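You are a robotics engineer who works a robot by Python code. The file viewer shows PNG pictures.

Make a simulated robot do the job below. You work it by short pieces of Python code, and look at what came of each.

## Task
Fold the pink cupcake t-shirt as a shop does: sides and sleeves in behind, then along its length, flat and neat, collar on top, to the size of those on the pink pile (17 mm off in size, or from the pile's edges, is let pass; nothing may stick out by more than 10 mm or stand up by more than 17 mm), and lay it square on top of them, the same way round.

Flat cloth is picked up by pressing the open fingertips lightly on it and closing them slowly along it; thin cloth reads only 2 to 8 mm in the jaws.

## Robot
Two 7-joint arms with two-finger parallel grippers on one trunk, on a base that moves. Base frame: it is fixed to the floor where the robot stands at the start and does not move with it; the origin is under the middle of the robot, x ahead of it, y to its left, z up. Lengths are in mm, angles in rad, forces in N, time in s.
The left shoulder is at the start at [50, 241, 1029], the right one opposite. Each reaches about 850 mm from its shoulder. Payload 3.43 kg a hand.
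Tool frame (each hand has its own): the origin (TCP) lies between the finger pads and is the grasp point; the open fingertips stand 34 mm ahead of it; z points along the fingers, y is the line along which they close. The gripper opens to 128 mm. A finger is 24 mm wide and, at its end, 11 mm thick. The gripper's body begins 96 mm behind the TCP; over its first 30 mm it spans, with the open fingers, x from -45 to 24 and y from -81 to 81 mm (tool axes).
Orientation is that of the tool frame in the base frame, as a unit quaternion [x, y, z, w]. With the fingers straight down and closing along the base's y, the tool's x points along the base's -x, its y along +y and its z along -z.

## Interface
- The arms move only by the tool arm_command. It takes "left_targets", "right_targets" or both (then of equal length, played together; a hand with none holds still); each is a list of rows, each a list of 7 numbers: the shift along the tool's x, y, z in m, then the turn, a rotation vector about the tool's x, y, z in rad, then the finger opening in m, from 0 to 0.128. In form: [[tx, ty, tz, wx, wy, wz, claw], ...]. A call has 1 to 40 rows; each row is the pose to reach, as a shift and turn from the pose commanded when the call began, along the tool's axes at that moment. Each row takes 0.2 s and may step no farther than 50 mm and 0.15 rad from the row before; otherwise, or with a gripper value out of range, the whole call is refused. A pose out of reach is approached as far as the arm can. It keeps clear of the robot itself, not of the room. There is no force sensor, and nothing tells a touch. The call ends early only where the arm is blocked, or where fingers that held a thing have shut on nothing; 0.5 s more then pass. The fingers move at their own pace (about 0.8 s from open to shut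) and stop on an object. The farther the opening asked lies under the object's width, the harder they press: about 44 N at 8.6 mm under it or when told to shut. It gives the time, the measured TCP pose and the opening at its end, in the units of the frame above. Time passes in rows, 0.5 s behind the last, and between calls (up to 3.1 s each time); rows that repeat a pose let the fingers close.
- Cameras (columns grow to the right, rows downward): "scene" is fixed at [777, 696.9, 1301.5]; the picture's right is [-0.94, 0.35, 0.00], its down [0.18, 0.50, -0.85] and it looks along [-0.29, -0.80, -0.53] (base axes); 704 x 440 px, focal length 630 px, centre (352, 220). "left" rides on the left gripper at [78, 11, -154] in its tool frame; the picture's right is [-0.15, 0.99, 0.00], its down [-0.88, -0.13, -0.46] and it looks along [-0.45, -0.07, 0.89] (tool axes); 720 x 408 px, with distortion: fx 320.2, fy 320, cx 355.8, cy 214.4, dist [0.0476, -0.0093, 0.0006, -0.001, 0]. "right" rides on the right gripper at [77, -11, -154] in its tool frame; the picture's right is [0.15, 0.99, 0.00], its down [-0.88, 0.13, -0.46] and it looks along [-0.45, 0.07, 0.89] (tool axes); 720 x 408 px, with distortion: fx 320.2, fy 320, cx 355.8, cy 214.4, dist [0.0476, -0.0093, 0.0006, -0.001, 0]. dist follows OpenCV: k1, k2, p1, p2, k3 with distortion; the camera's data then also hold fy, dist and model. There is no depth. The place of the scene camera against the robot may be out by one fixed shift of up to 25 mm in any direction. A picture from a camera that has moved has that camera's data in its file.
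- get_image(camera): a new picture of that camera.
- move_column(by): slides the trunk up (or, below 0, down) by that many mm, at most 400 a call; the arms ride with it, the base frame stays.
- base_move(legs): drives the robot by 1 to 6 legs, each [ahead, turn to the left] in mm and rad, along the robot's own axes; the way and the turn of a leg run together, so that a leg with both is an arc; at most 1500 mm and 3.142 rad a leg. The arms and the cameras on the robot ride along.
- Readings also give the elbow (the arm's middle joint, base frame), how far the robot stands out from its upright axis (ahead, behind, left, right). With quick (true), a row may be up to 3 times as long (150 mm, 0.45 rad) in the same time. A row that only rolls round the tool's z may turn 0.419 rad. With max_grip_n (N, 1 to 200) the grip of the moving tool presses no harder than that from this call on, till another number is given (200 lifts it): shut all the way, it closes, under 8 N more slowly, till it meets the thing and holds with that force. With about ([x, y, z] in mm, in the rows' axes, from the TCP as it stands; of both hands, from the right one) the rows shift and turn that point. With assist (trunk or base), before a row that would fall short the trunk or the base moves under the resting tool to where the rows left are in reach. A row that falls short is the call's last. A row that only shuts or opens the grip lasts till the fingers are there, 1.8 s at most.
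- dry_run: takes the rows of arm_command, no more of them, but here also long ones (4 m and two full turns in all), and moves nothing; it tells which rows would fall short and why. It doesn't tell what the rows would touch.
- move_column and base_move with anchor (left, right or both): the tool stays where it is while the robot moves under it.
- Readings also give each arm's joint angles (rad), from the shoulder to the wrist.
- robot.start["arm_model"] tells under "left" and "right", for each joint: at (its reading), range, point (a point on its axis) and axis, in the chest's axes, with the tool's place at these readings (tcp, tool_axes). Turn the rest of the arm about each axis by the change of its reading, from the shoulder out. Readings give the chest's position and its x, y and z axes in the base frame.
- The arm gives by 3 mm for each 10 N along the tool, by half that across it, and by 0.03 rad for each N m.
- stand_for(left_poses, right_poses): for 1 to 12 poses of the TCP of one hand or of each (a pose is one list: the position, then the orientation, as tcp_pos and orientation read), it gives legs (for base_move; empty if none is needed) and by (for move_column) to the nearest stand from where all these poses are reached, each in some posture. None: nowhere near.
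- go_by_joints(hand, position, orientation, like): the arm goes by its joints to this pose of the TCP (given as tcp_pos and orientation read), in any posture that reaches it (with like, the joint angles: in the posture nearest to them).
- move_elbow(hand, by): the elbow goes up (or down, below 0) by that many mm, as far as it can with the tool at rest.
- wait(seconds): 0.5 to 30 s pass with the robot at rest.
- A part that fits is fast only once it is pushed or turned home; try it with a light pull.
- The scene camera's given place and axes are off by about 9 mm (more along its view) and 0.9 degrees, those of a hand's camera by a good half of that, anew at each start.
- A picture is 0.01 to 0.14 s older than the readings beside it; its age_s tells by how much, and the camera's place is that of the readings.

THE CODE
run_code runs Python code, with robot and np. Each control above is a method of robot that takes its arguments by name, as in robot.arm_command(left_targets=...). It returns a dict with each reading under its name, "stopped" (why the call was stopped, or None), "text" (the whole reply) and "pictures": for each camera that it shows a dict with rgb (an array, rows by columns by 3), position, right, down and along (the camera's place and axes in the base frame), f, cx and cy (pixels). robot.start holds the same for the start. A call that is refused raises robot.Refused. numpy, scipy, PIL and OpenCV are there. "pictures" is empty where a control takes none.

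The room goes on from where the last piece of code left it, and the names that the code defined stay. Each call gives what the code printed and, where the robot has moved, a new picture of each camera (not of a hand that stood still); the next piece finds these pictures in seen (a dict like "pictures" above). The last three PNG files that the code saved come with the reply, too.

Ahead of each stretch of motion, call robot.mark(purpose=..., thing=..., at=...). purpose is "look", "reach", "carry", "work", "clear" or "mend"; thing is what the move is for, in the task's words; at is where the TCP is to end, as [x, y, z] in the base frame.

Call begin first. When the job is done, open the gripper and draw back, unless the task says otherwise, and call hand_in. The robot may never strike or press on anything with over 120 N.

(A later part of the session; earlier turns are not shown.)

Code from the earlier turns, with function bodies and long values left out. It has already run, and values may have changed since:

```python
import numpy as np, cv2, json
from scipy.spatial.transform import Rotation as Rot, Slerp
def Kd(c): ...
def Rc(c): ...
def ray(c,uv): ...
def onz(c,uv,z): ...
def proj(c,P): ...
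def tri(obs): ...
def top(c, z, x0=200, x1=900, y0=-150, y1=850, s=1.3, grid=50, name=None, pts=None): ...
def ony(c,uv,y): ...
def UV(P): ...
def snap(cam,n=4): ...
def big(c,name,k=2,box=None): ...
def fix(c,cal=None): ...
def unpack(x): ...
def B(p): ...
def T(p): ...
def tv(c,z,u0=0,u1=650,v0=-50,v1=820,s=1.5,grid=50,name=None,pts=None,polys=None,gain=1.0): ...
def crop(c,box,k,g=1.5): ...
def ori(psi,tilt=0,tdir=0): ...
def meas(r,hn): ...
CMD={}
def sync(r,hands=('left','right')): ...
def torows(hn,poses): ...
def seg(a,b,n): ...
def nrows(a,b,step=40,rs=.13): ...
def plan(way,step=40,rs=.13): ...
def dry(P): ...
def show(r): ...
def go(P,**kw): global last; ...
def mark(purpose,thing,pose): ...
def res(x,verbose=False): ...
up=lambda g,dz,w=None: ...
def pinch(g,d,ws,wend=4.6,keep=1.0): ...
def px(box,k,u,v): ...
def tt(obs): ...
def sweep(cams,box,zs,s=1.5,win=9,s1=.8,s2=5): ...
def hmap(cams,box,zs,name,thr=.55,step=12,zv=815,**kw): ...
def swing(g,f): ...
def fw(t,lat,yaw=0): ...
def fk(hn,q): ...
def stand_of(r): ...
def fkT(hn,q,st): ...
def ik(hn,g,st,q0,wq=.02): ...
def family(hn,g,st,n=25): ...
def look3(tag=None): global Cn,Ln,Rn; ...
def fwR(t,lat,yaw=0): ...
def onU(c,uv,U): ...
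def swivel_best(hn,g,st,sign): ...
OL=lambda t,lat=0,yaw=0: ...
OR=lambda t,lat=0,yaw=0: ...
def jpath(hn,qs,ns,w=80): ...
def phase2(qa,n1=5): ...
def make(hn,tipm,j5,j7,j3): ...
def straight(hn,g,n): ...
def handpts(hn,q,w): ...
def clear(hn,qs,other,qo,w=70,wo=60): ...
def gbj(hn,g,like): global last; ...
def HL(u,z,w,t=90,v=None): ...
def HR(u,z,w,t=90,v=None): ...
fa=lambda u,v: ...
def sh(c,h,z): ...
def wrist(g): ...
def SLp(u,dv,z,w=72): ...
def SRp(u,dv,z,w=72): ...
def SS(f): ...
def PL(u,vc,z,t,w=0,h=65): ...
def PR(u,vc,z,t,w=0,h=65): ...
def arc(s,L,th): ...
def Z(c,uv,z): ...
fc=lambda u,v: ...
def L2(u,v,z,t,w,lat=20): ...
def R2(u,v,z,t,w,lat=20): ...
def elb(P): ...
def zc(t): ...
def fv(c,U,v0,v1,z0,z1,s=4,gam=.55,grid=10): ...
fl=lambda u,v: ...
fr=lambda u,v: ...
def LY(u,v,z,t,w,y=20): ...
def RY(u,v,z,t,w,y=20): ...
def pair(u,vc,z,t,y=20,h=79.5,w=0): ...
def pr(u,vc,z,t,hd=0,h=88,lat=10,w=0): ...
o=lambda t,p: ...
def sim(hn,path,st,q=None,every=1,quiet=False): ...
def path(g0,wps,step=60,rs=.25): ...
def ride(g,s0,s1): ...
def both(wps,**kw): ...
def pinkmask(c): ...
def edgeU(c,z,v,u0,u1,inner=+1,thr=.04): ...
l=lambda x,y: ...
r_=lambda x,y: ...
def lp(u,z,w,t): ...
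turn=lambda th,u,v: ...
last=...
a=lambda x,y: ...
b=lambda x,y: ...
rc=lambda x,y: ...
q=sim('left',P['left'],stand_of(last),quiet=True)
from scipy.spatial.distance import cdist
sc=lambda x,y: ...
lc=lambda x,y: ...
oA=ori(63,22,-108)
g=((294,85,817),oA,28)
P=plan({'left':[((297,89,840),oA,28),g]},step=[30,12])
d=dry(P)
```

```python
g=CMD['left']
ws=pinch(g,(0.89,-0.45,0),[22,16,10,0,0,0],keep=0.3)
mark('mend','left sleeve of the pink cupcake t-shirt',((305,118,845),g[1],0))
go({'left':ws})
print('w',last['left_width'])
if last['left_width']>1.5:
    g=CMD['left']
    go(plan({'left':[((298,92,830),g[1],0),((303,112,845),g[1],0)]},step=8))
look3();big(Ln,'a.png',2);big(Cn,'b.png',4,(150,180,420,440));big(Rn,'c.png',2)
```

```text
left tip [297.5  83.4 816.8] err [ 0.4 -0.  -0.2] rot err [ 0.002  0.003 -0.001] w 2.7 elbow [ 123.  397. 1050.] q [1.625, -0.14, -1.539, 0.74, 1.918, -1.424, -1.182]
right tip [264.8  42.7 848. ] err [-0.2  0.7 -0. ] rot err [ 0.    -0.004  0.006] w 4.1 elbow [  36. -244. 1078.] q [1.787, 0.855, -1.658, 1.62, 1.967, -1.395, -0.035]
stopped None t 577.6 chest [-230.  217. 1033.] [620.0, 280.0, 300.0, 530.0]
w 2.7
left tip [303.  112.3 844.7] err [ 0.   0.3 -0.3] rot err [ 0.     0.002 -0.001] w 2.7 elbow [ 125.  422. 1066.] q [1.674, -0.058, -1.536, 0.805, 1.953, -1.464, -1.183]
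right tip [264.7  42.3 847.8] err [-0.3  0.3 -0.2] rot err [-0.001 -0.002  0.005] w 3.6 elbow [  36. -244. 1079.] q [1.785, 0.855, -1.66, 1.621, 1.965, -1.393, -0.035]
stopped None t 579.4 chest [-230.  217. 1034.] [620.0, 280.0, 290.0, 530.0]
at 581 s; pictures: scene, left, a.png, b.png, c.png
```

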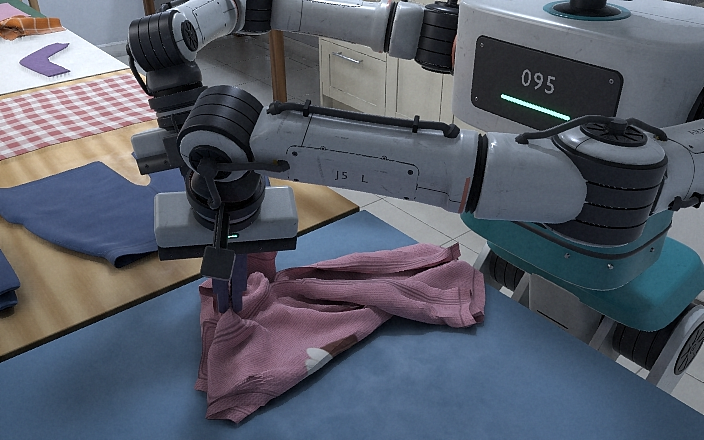

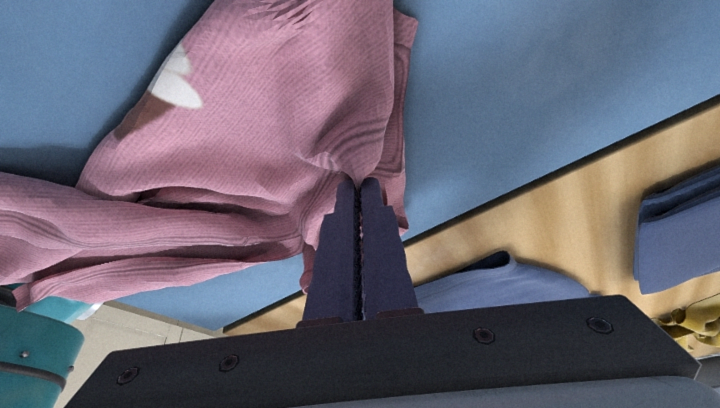

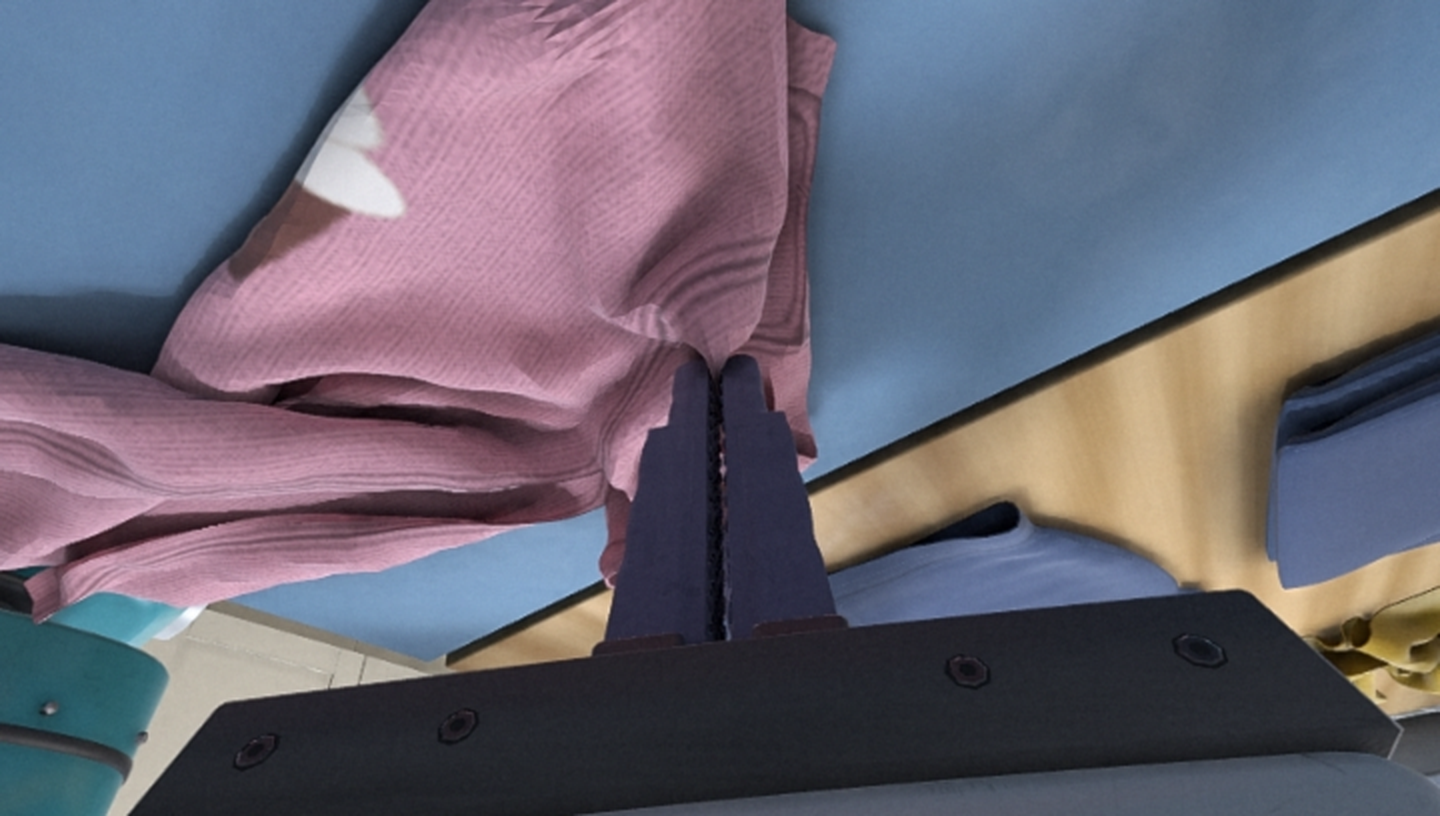

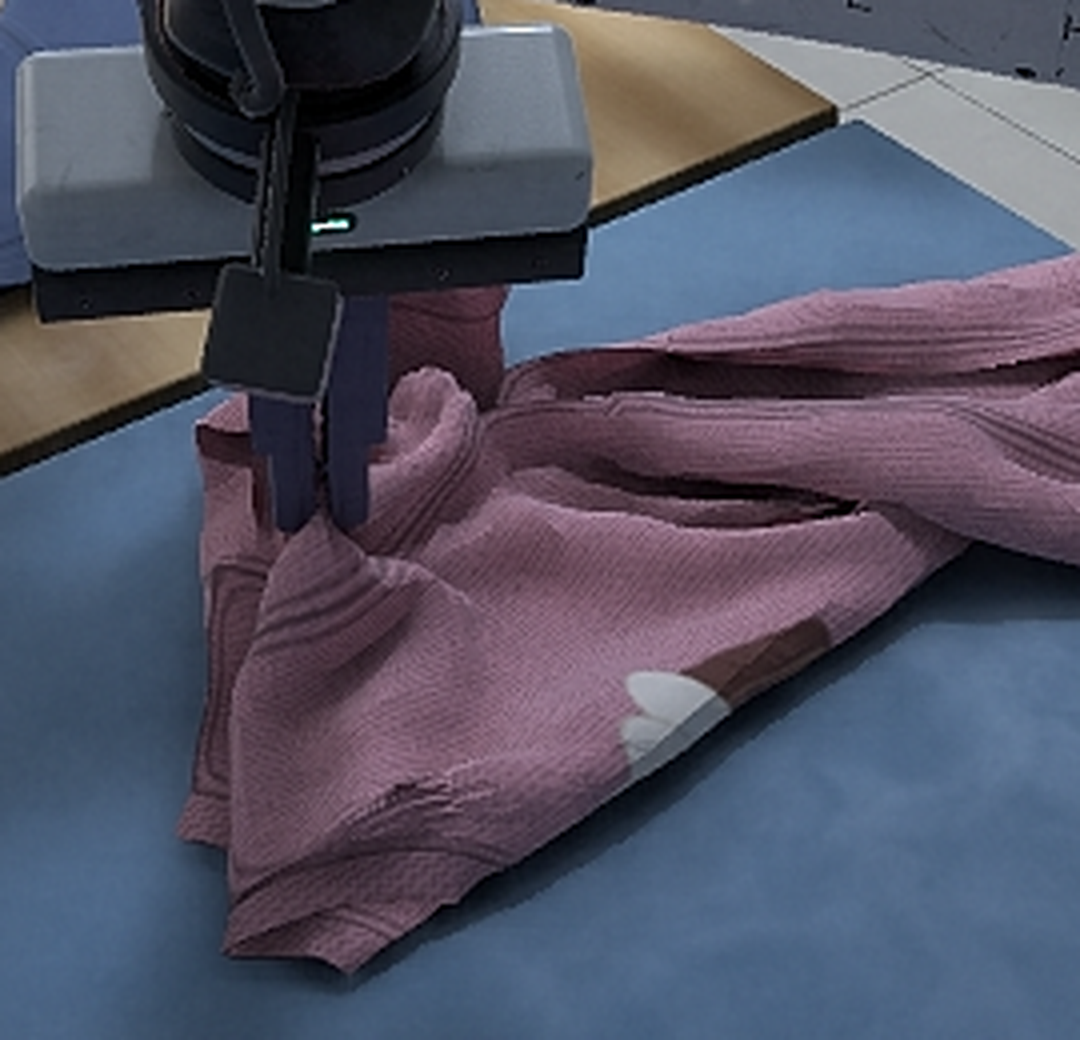

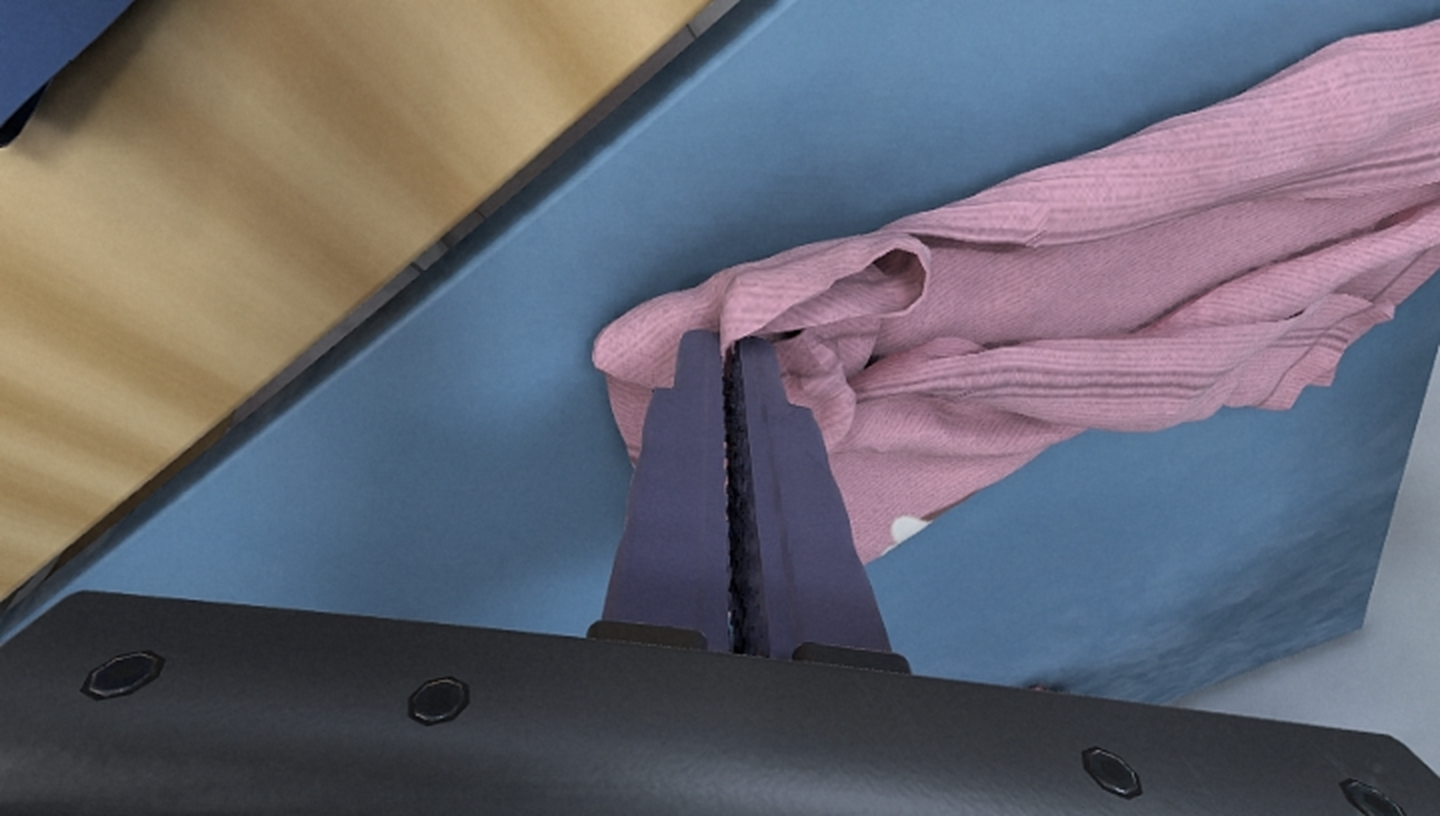

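```python
oR0=CMD['right'][1]
wl=[((305,160,905),ori(45,16,-100),0),((312,235,945),ori(10,8,-95),0),((335,320,930),ori(-25,8,-90),0),((352,375,885),ori(-42,12,-90),0)]
wr=[((268,44,850),oR0,0),((272,46,852),oR0,0),((278,46,852),oR0,0),((285,46,850),oR0,0)]
P=plan({'left':wl,'right':wr},step=22,rs=.11)
d=dry(P);print(len(P['left']));elb(P)
if 'every row' in d['text']:
    mark('mend','pink cupcake t-shirt',wl[-1]);go(P,max_grip_n=200);look3();big(Ln,'a.png',2);big(Cn,'b.png',2);big(Rn,'c.png',2)
```

```text
left hand would fall short: row 19, 20 (row 19: joint 7 at its end (1 is at the shoulder); short by 17.0 mm and 0.07 rad; another posture of the arm reaches the last pose; with assist the robot looks for a place from which the rows are in reach)
20
[(430, 573), (438, 570), (445, 566), (453, 563), (456, 564), (459, 564), (464, 563), (468, 563), (473, 561), (479, 560), (490, 557), (500, 555), (510, 554), (519, 552), (528, 551), (537, 551), (550, 548), (556, 544), (577, 528), (596, 513)]
at 581 s; pictures: scene
```

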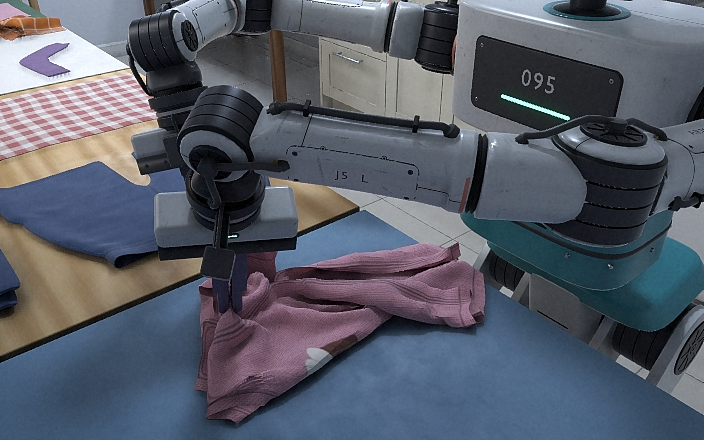

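```python
wl=[((305,160,905),ori(48,16,-100),0),((312,235,945),ori(22,8,-95),0),((335,320,930),ori(-5,8,-90),0),((352,375,885),ori(-22,12,-90),0)]
P=plan({'left':wl,'right':wr},step=22,rs=.11)
d=dry(P);print(len(P['left']))
if 'every row' in d['text']:
    mark('mend','pink cupcake t-shirt',wl[-1]);go(P,max_grip_n=200);look3();big(Ln,'a.png',2);big(Cn,'b.png',2);big(Rn,'c.png',2)
```

```text
every row is in reach
18
left tip [351.7 375.6 885. ] err [-0.3  0.6  0. ] rot err [0.004 0.001 0.003] w 2.7 elbow [ 100.  581. 1084.] q [1.745, 0.464, -1.491, 1.059, 1.801, -1.665, -2.892]
right tip [284.8  46.4 850.2] err [-0.2  0.4  0.2] rot err [ 0.    -0.004  0.006] w 2.6 elbow [  49. -231. 1078.] q [1.775, 0.796, -1.648, 1.52, 1.97, -1.412, -0.072]
stopped None t 585.2 chest [-230.  217. 1033.] [670.0, 280.0, 430.0, 510.0]
at 585 s; pictures: scene, right, left, a.png, b.png, c.png
```

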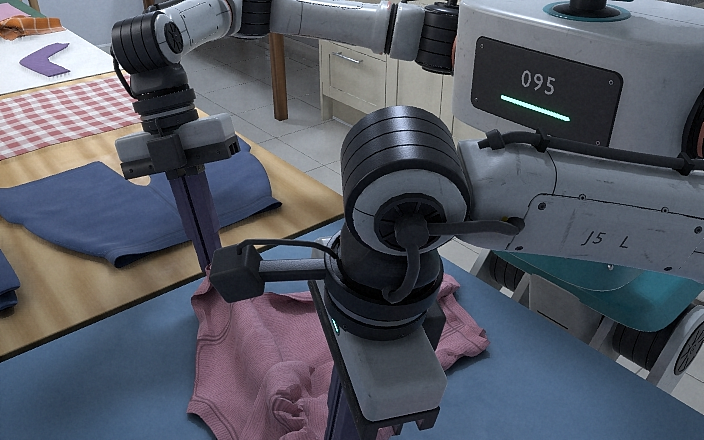

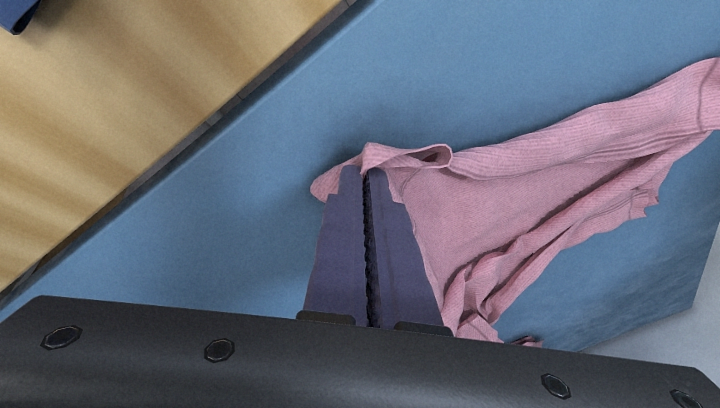

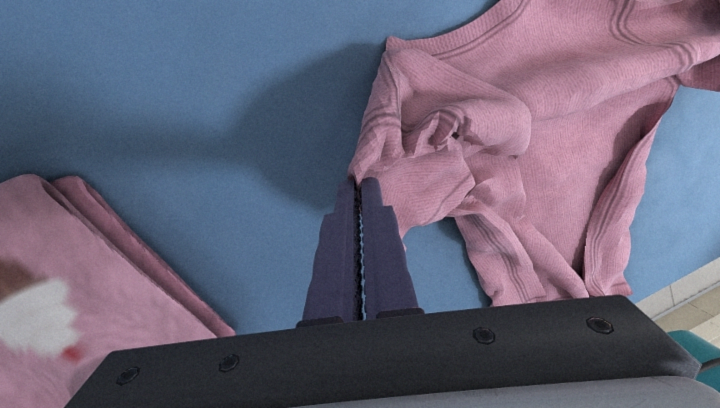

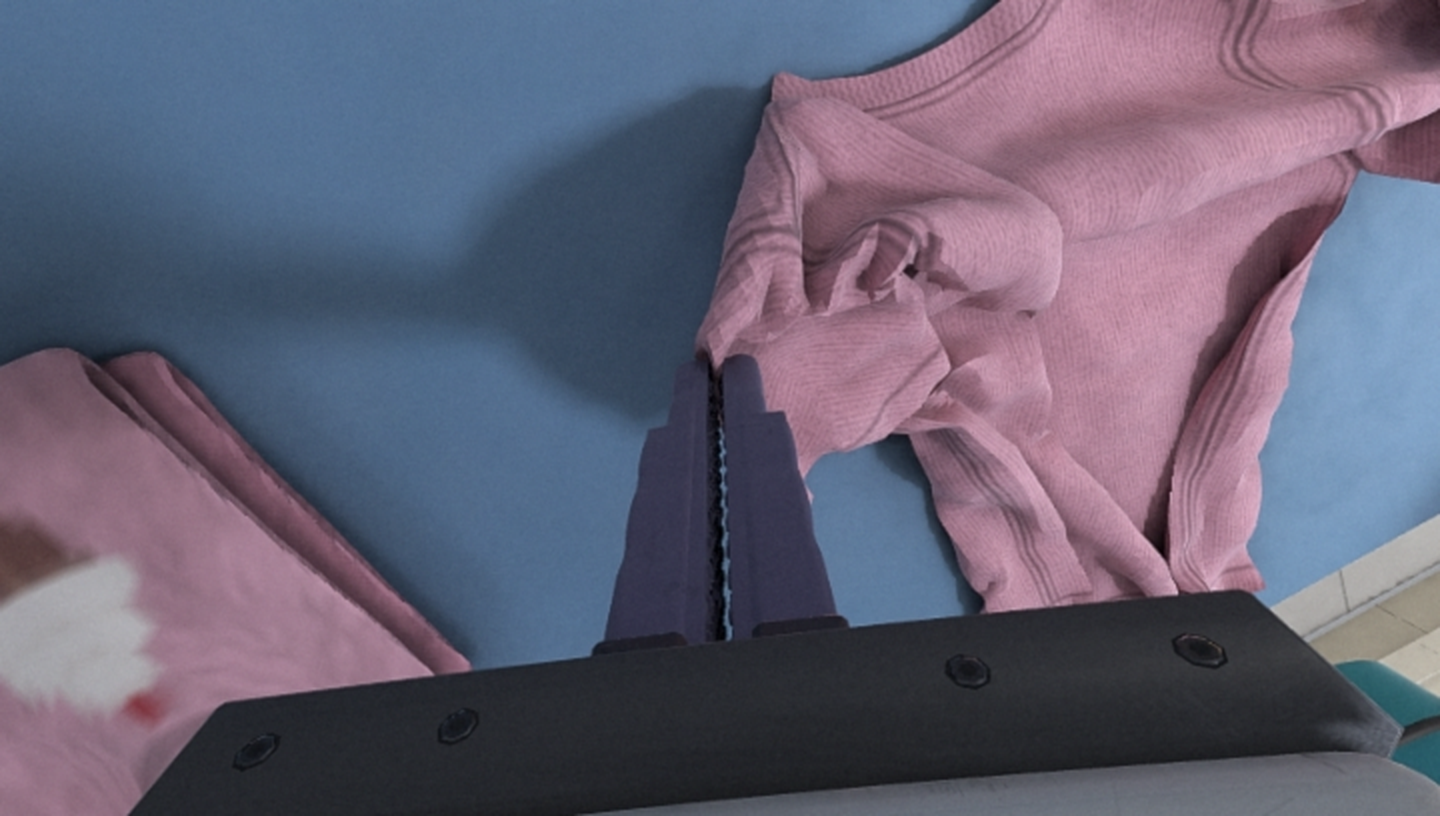

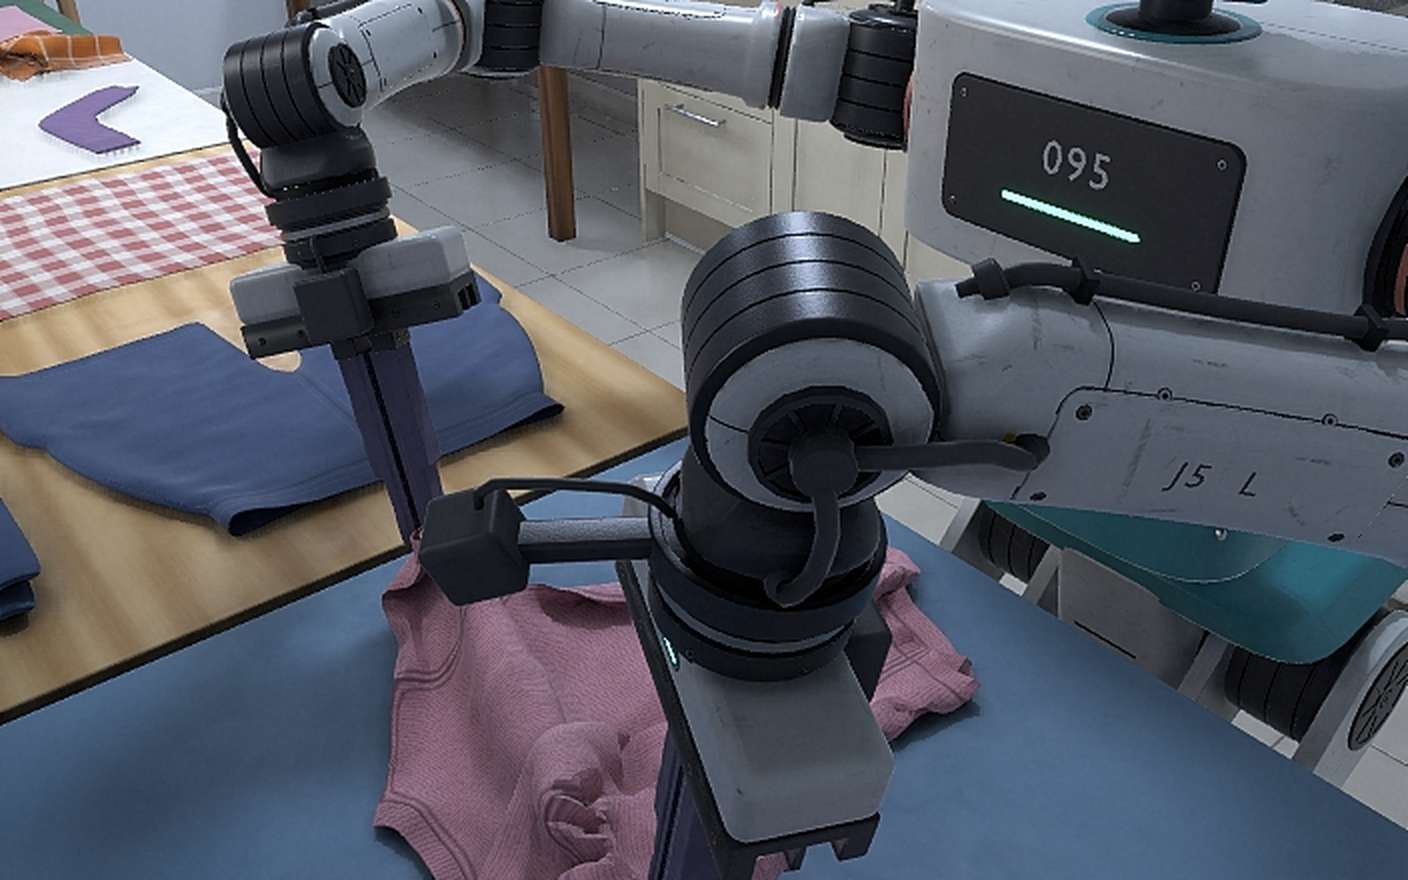

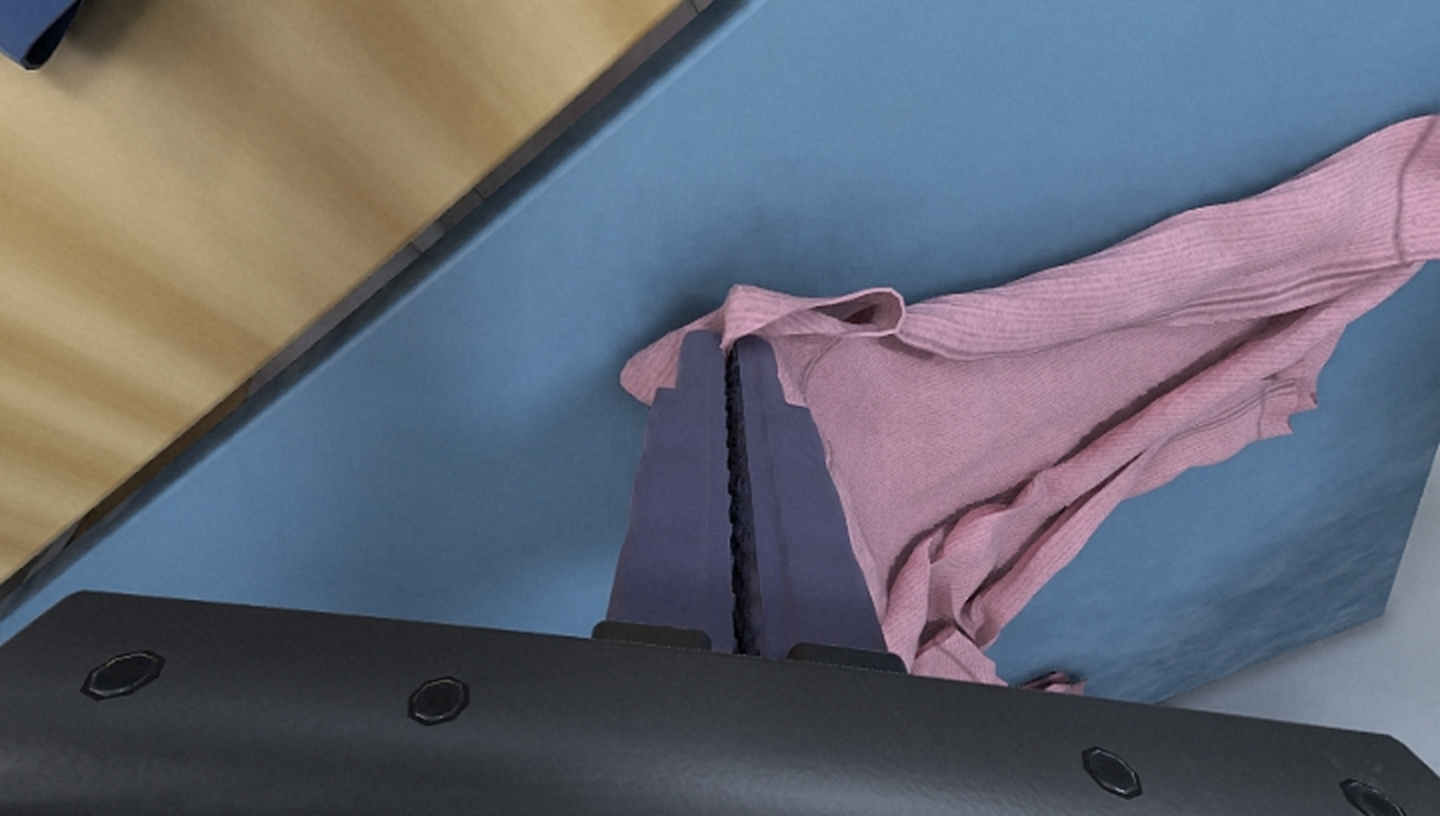

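```python
big(Ln,'a.png',5,(330,20,570,260));big(Cn,'b.png',7,(230,320,370,440));tv(Ln,815,0,450,0,450,s=2.2,name='c.png')
```

```text
at 585 s; pictures: a.png, b.png, c.png
```

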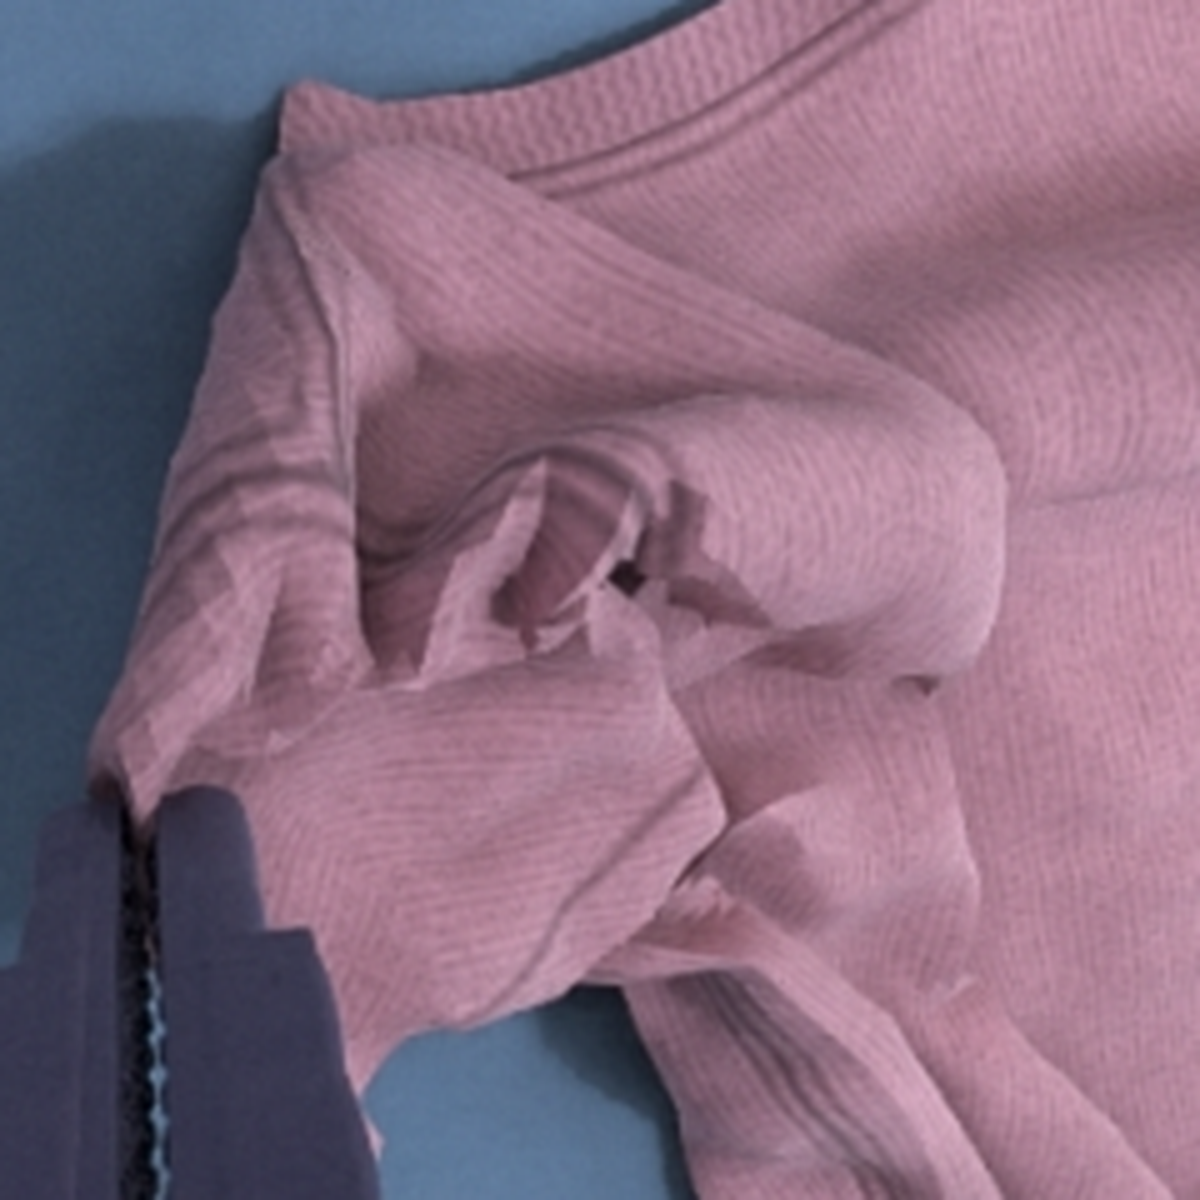

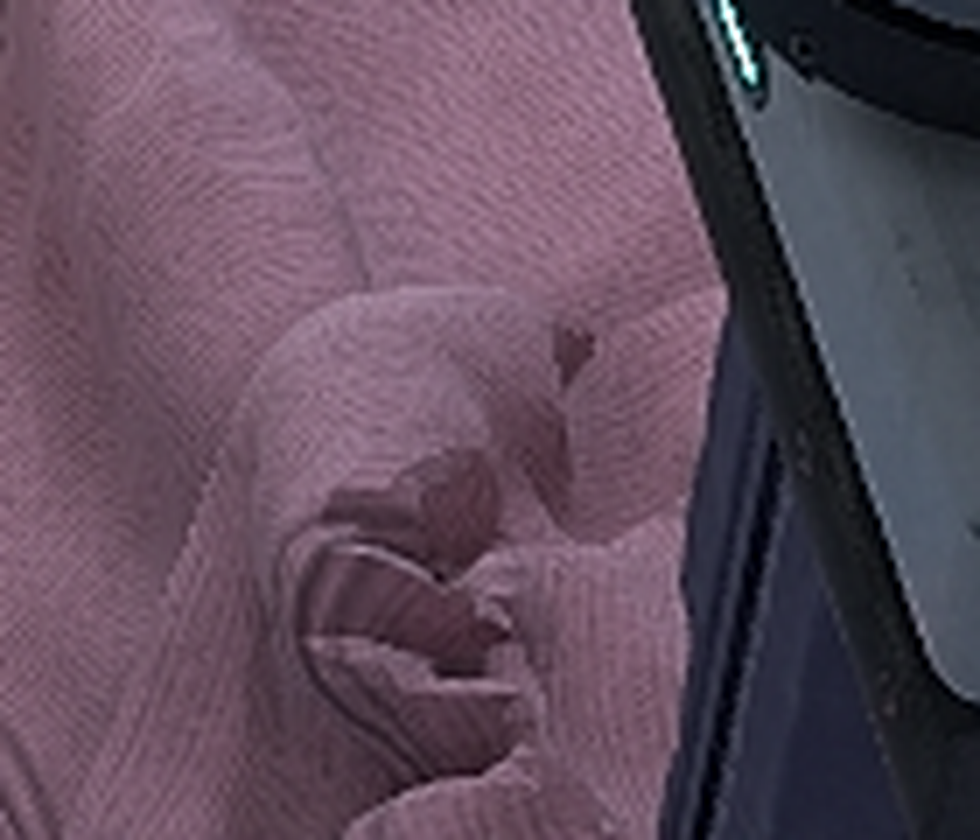

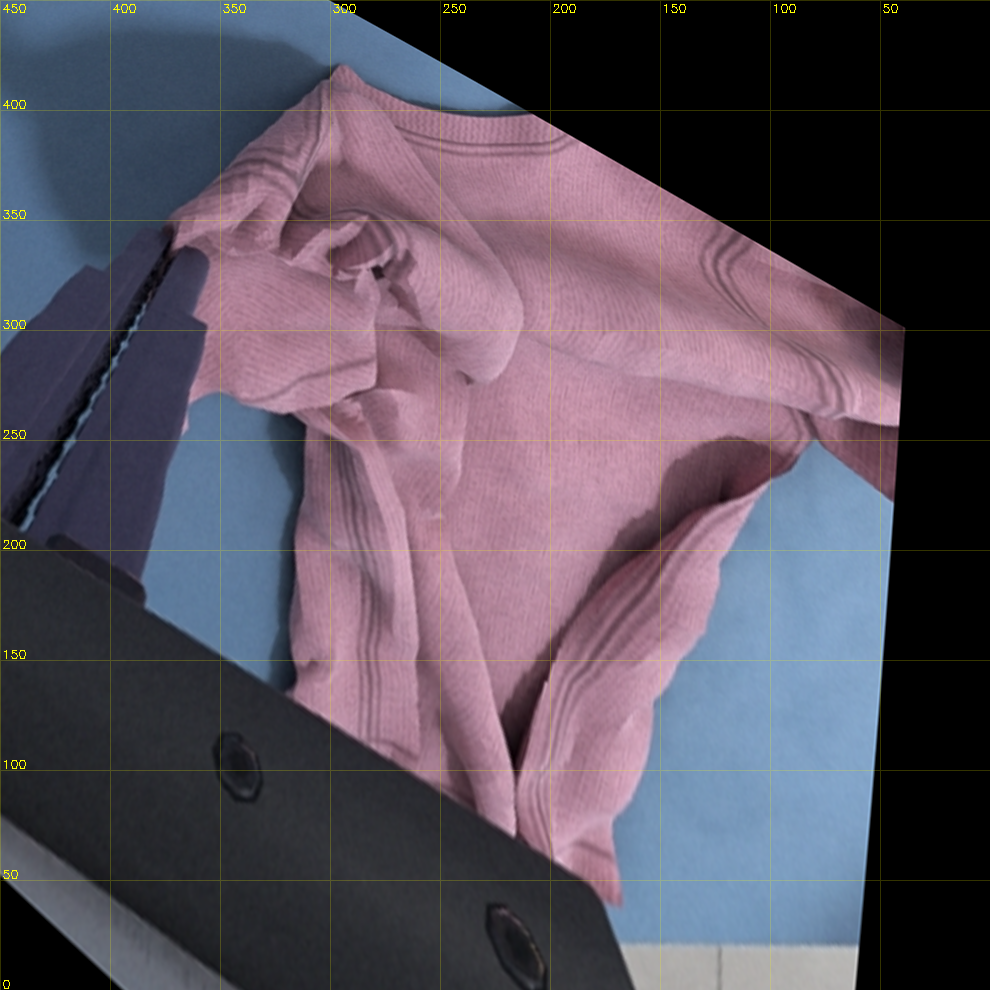

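```python
wl=[((372,400,905),ori(-22,14,-90),0),((380,414,900),ori(-22,16,-90),0)]
wr=[((300,46,875),oR0,0),((305,46,875),oR0,0)]
P=plan({'left':wl,'right':wr},step=[15,7],rs=.11)
d=dry(P);print(len(P['left']));elb(P)
if 'every row' in d['text']:
    mark('mend','pink cupcake t-shirt',wl[-1]);go(P);look3();big(Ln,'a.png',2);big(Cn,'b.png',2);big(Ln,'c.png',5,(330,20,570,260))
```

```text
left hand would fall short: row 4, 5, 6 (row 4: joint 7 at its end (1 is at the shoulder); short by 7.0 mm and 0.017 rad; another posture of the arm reaches the last pose; with assist the robot looks for a place from which the rows are in reach)
6
[(579, 554), (576, 562), (571, 565), (575, 564), (579, 563), (583, 562)]
at 585 s; pictures: scene
```

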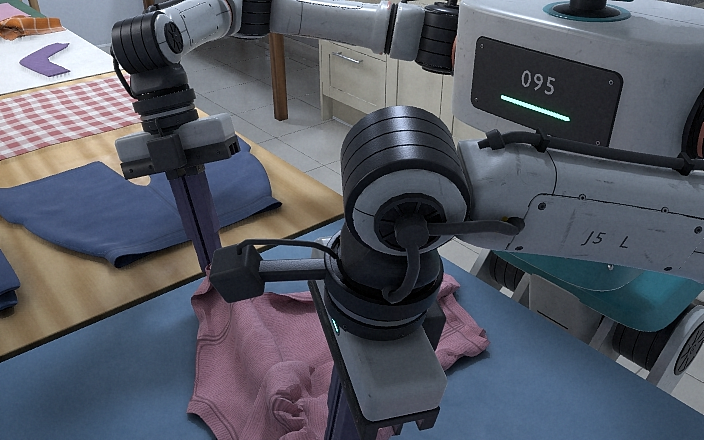

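```python
wl=[((372,400,905),ori(-14,14,-90),0),((380,414,900),ori(-12,16,-90),0)]
P=plan({'left':wl,'right':wr},step=[15,7],rs=.11)
d=dry(P);print(len(P['left']))
if 'every row' in d['text']:
    mark('mend','pink cupcake t-shirt',wl[-1]);go(P);look3();big(Ln,'a.png',2);big(Cn,'b.png',2);big(Ln,'c.png',5,(330,20,570,260))
```

```text
every row is in reach
6
left tip [379.8 414.2 899.3] err [-0.2  0.2 -0.7] rot err [0.001 0.003 0.   ] w 2.7 elbow [ 101.  574. 1086.] q [1.749, 0.442, -1.459, 0.805, 1.822, -1.714, -2.934]
right tip [305.3  46.9 875.3] err [0.3 0.9 0.3] rot err [ 0.002 -0.004  0.003] w 2.6 elbow [  59. -215. 1091.] q [1.819, 0.731, -1.651, 1.393, 2.011, -1.466, -0.119]
stopped None t 587.1 chest [-230.  217. 1033.] [710.0, 280.0, 420.0, 500.0]
at 588 s; pictures: scene, right, left, a.png, b.png, c.png
```

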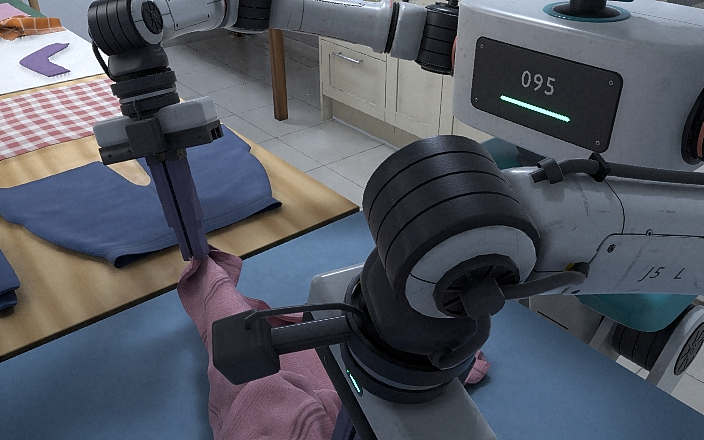

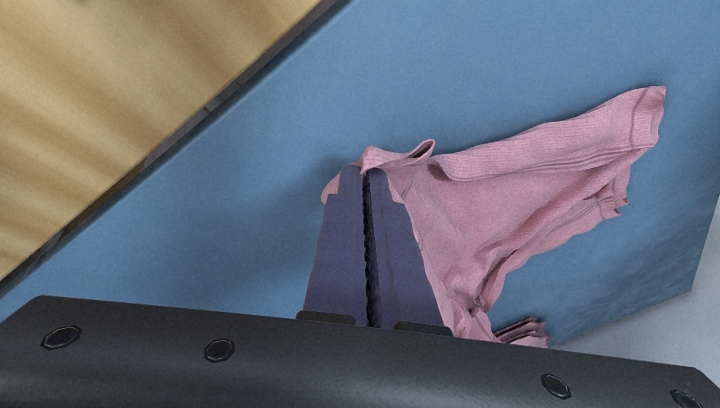

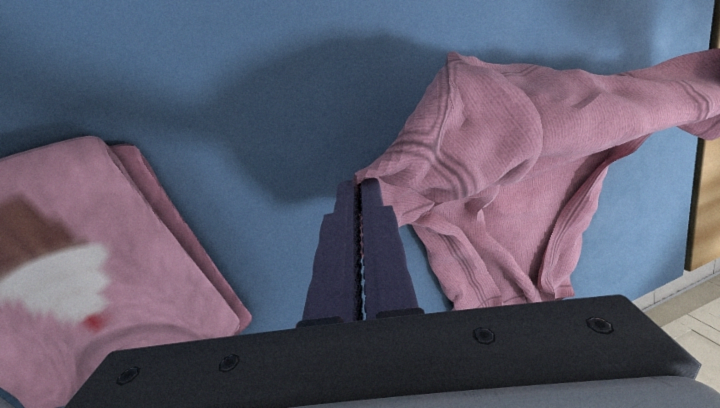

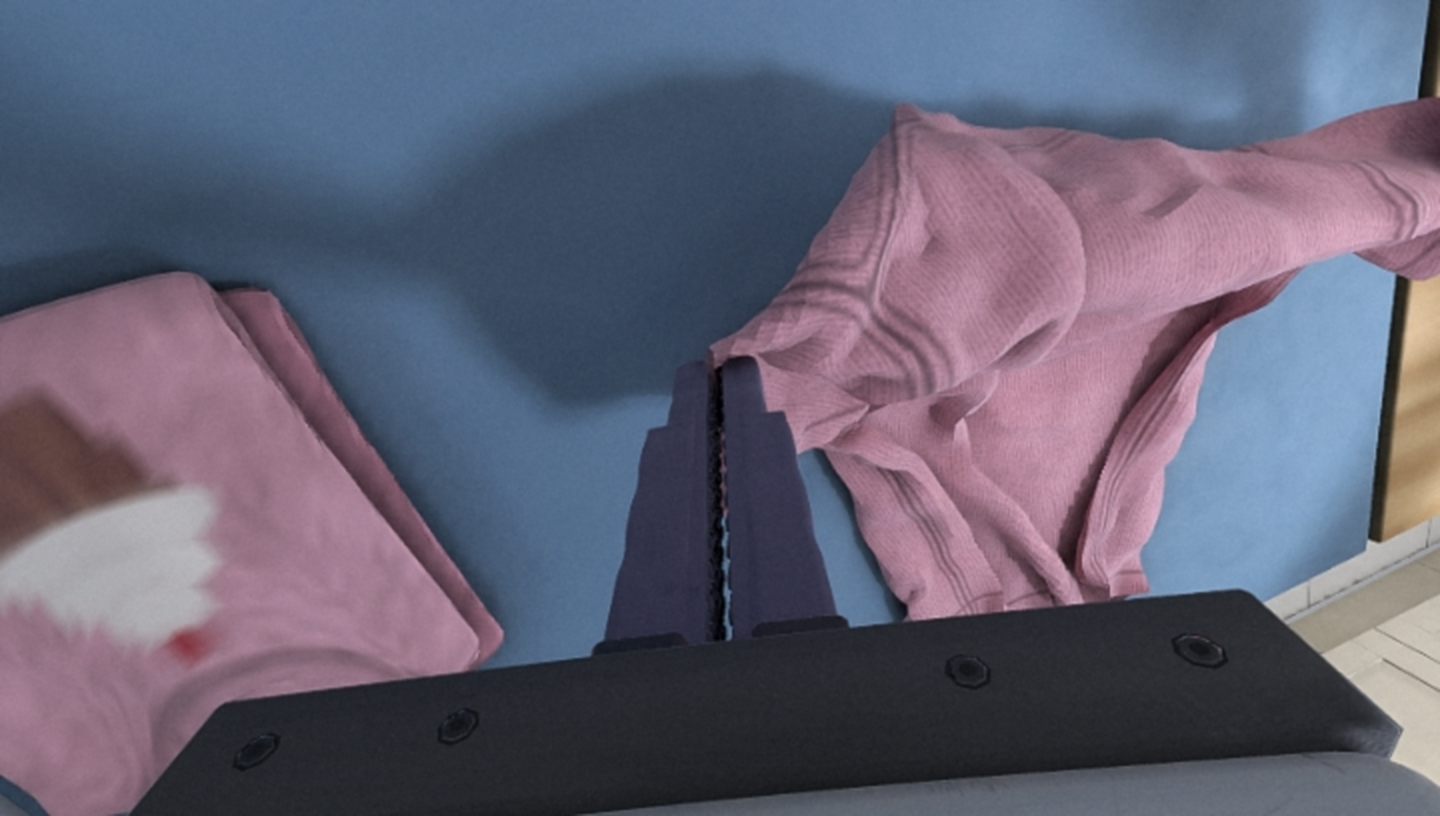

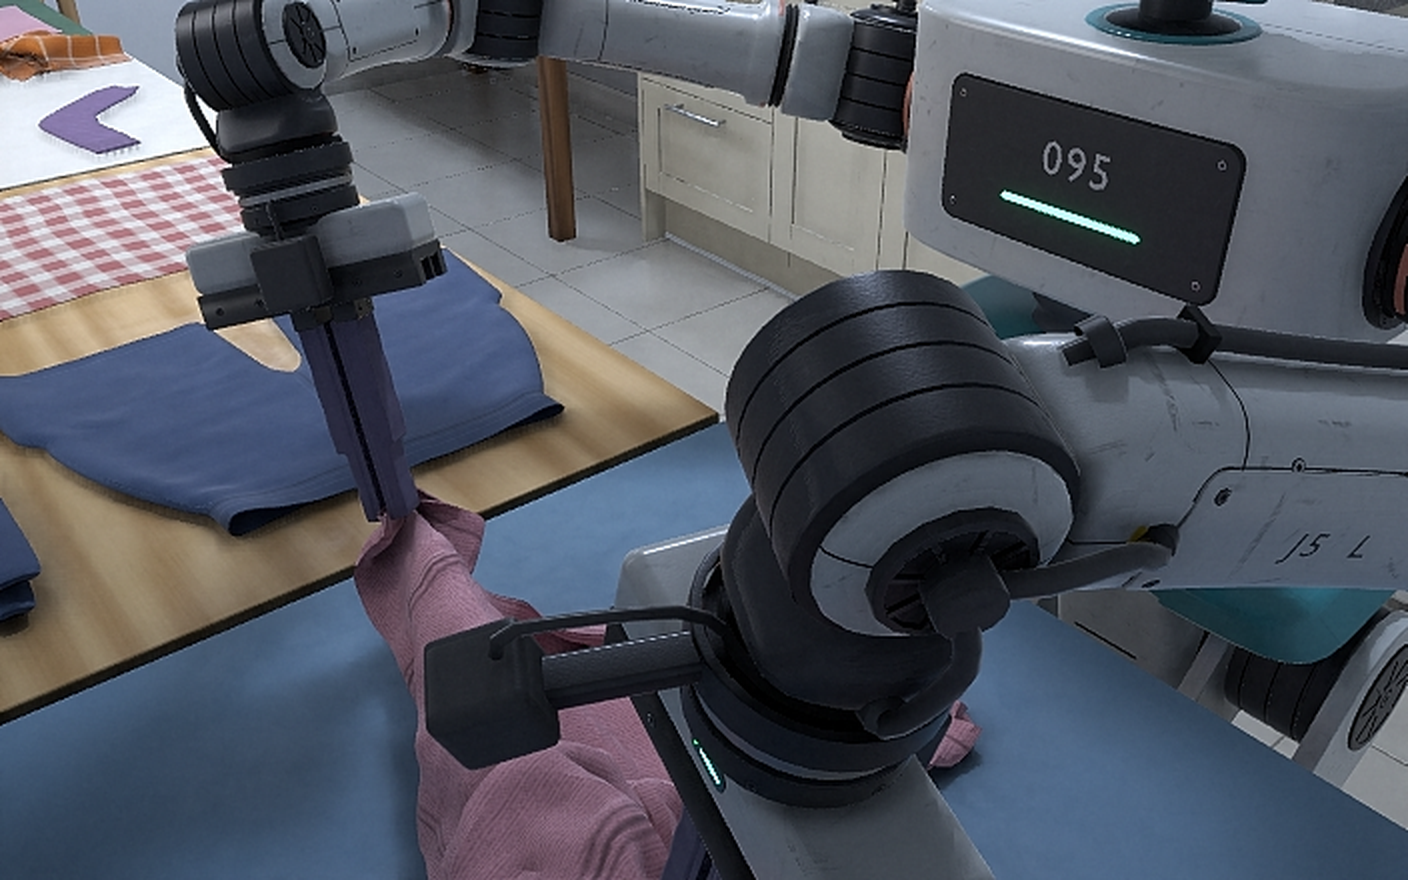

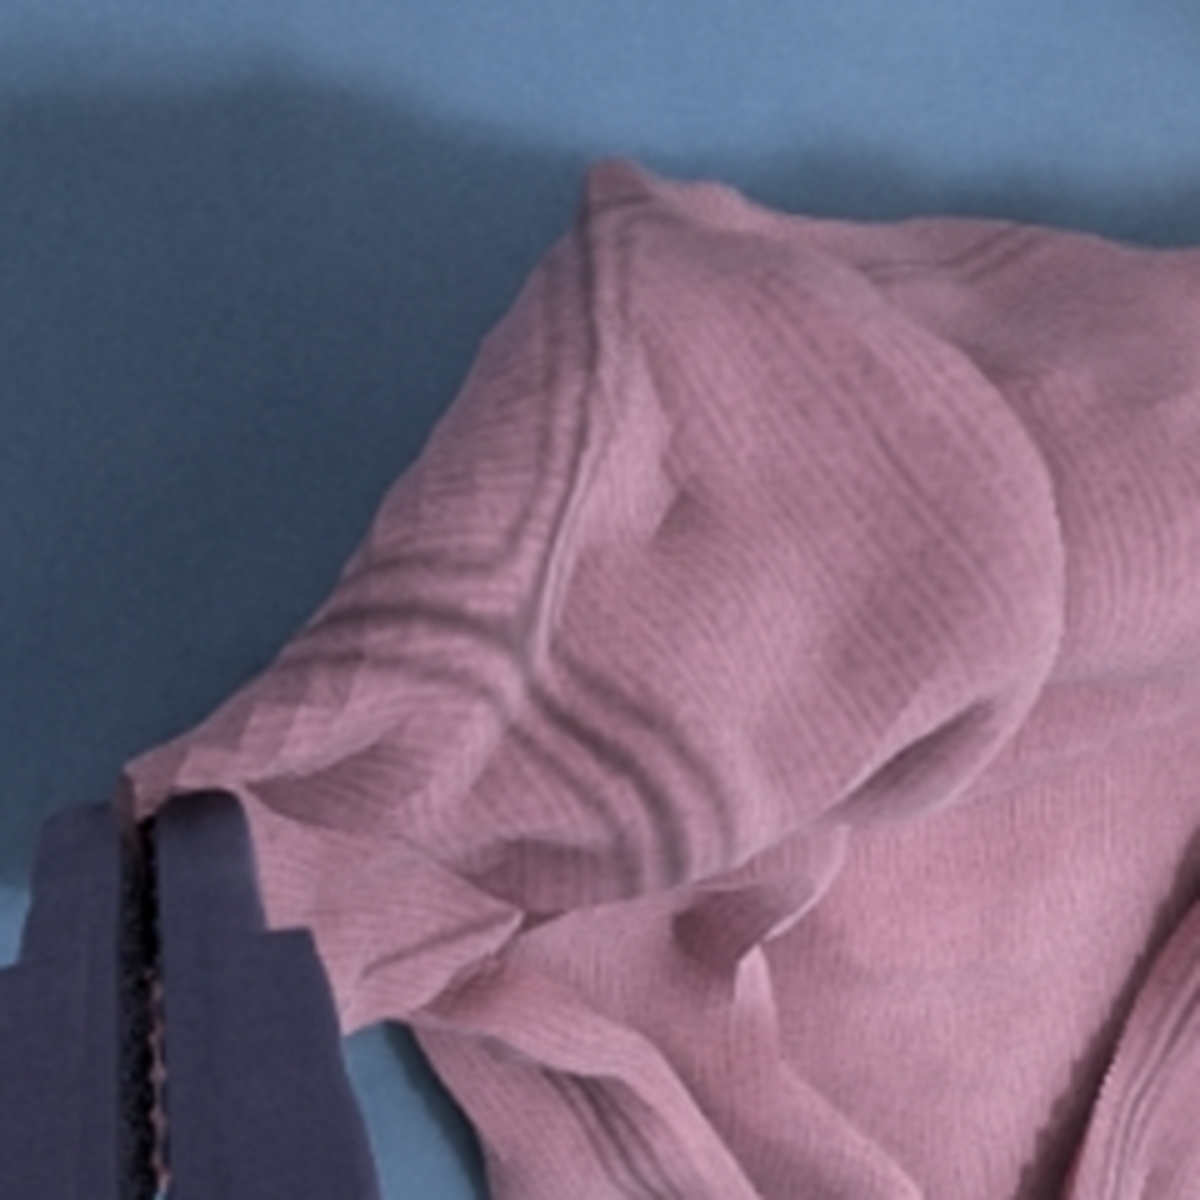

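```python
oRb=Rot.from_rotvec([0,-np.radians(22),0])*ori(-135,20,90)
wl=[((405,416,960),ori(-5,20,-55),0),((440,420,1010),ori(5,28,-30),0)]
wr=[((335,44,935),Rot.from_rotvec([0,-np.radians(11),0])*ori(-135,20,90),0),((375,42,975),oRb,0)]
P=plan({'left':wl,'right':wr},step=18,rs=.11)
d=dry(P);print(len(P['left']),[round(np.linalg.norm(a[0]-b[0])) for a,b in zip(P['left'],P['right'])])
if 'every row' in d['text']:
    mark('mend','pink cupcake t-shirt',wl[-1]);go(P);look3();big(Ln,'a.png',2);big(Cn,'b.png',2);big(Rn,'c.png',2)
```

```text
every row is in reach
8 [377, 378, 379, 379, 381, 382, 384, 385]
left tip [ 440.3  419.8 1009.8] err [ 0.3 -0.2 -0.2] rot err [-0.003  0.001 -0.   ] w 2.7 elbow [  79.  598. 1128.] q [1.908, 0.525, -1.443, 0.993, 1.677, -1.485, -2.553]
right tip [375.1  43.2 975.1] err [0.1 1.2 0.1] rot err [ 0.005  0.001 -0.001] w 2.6 elbow [  48. -218. 1120.] q [1.934, 0.744, -1.567, 1.4, 1.84, -1.346, -0.157]
stopped None t 590.2 chest [-230.  217. 1034.] [680.0, 280.0, 440.0, 500.0]
at 592 s; pictures: scene, right, left, a.png, b.png, c.png
```

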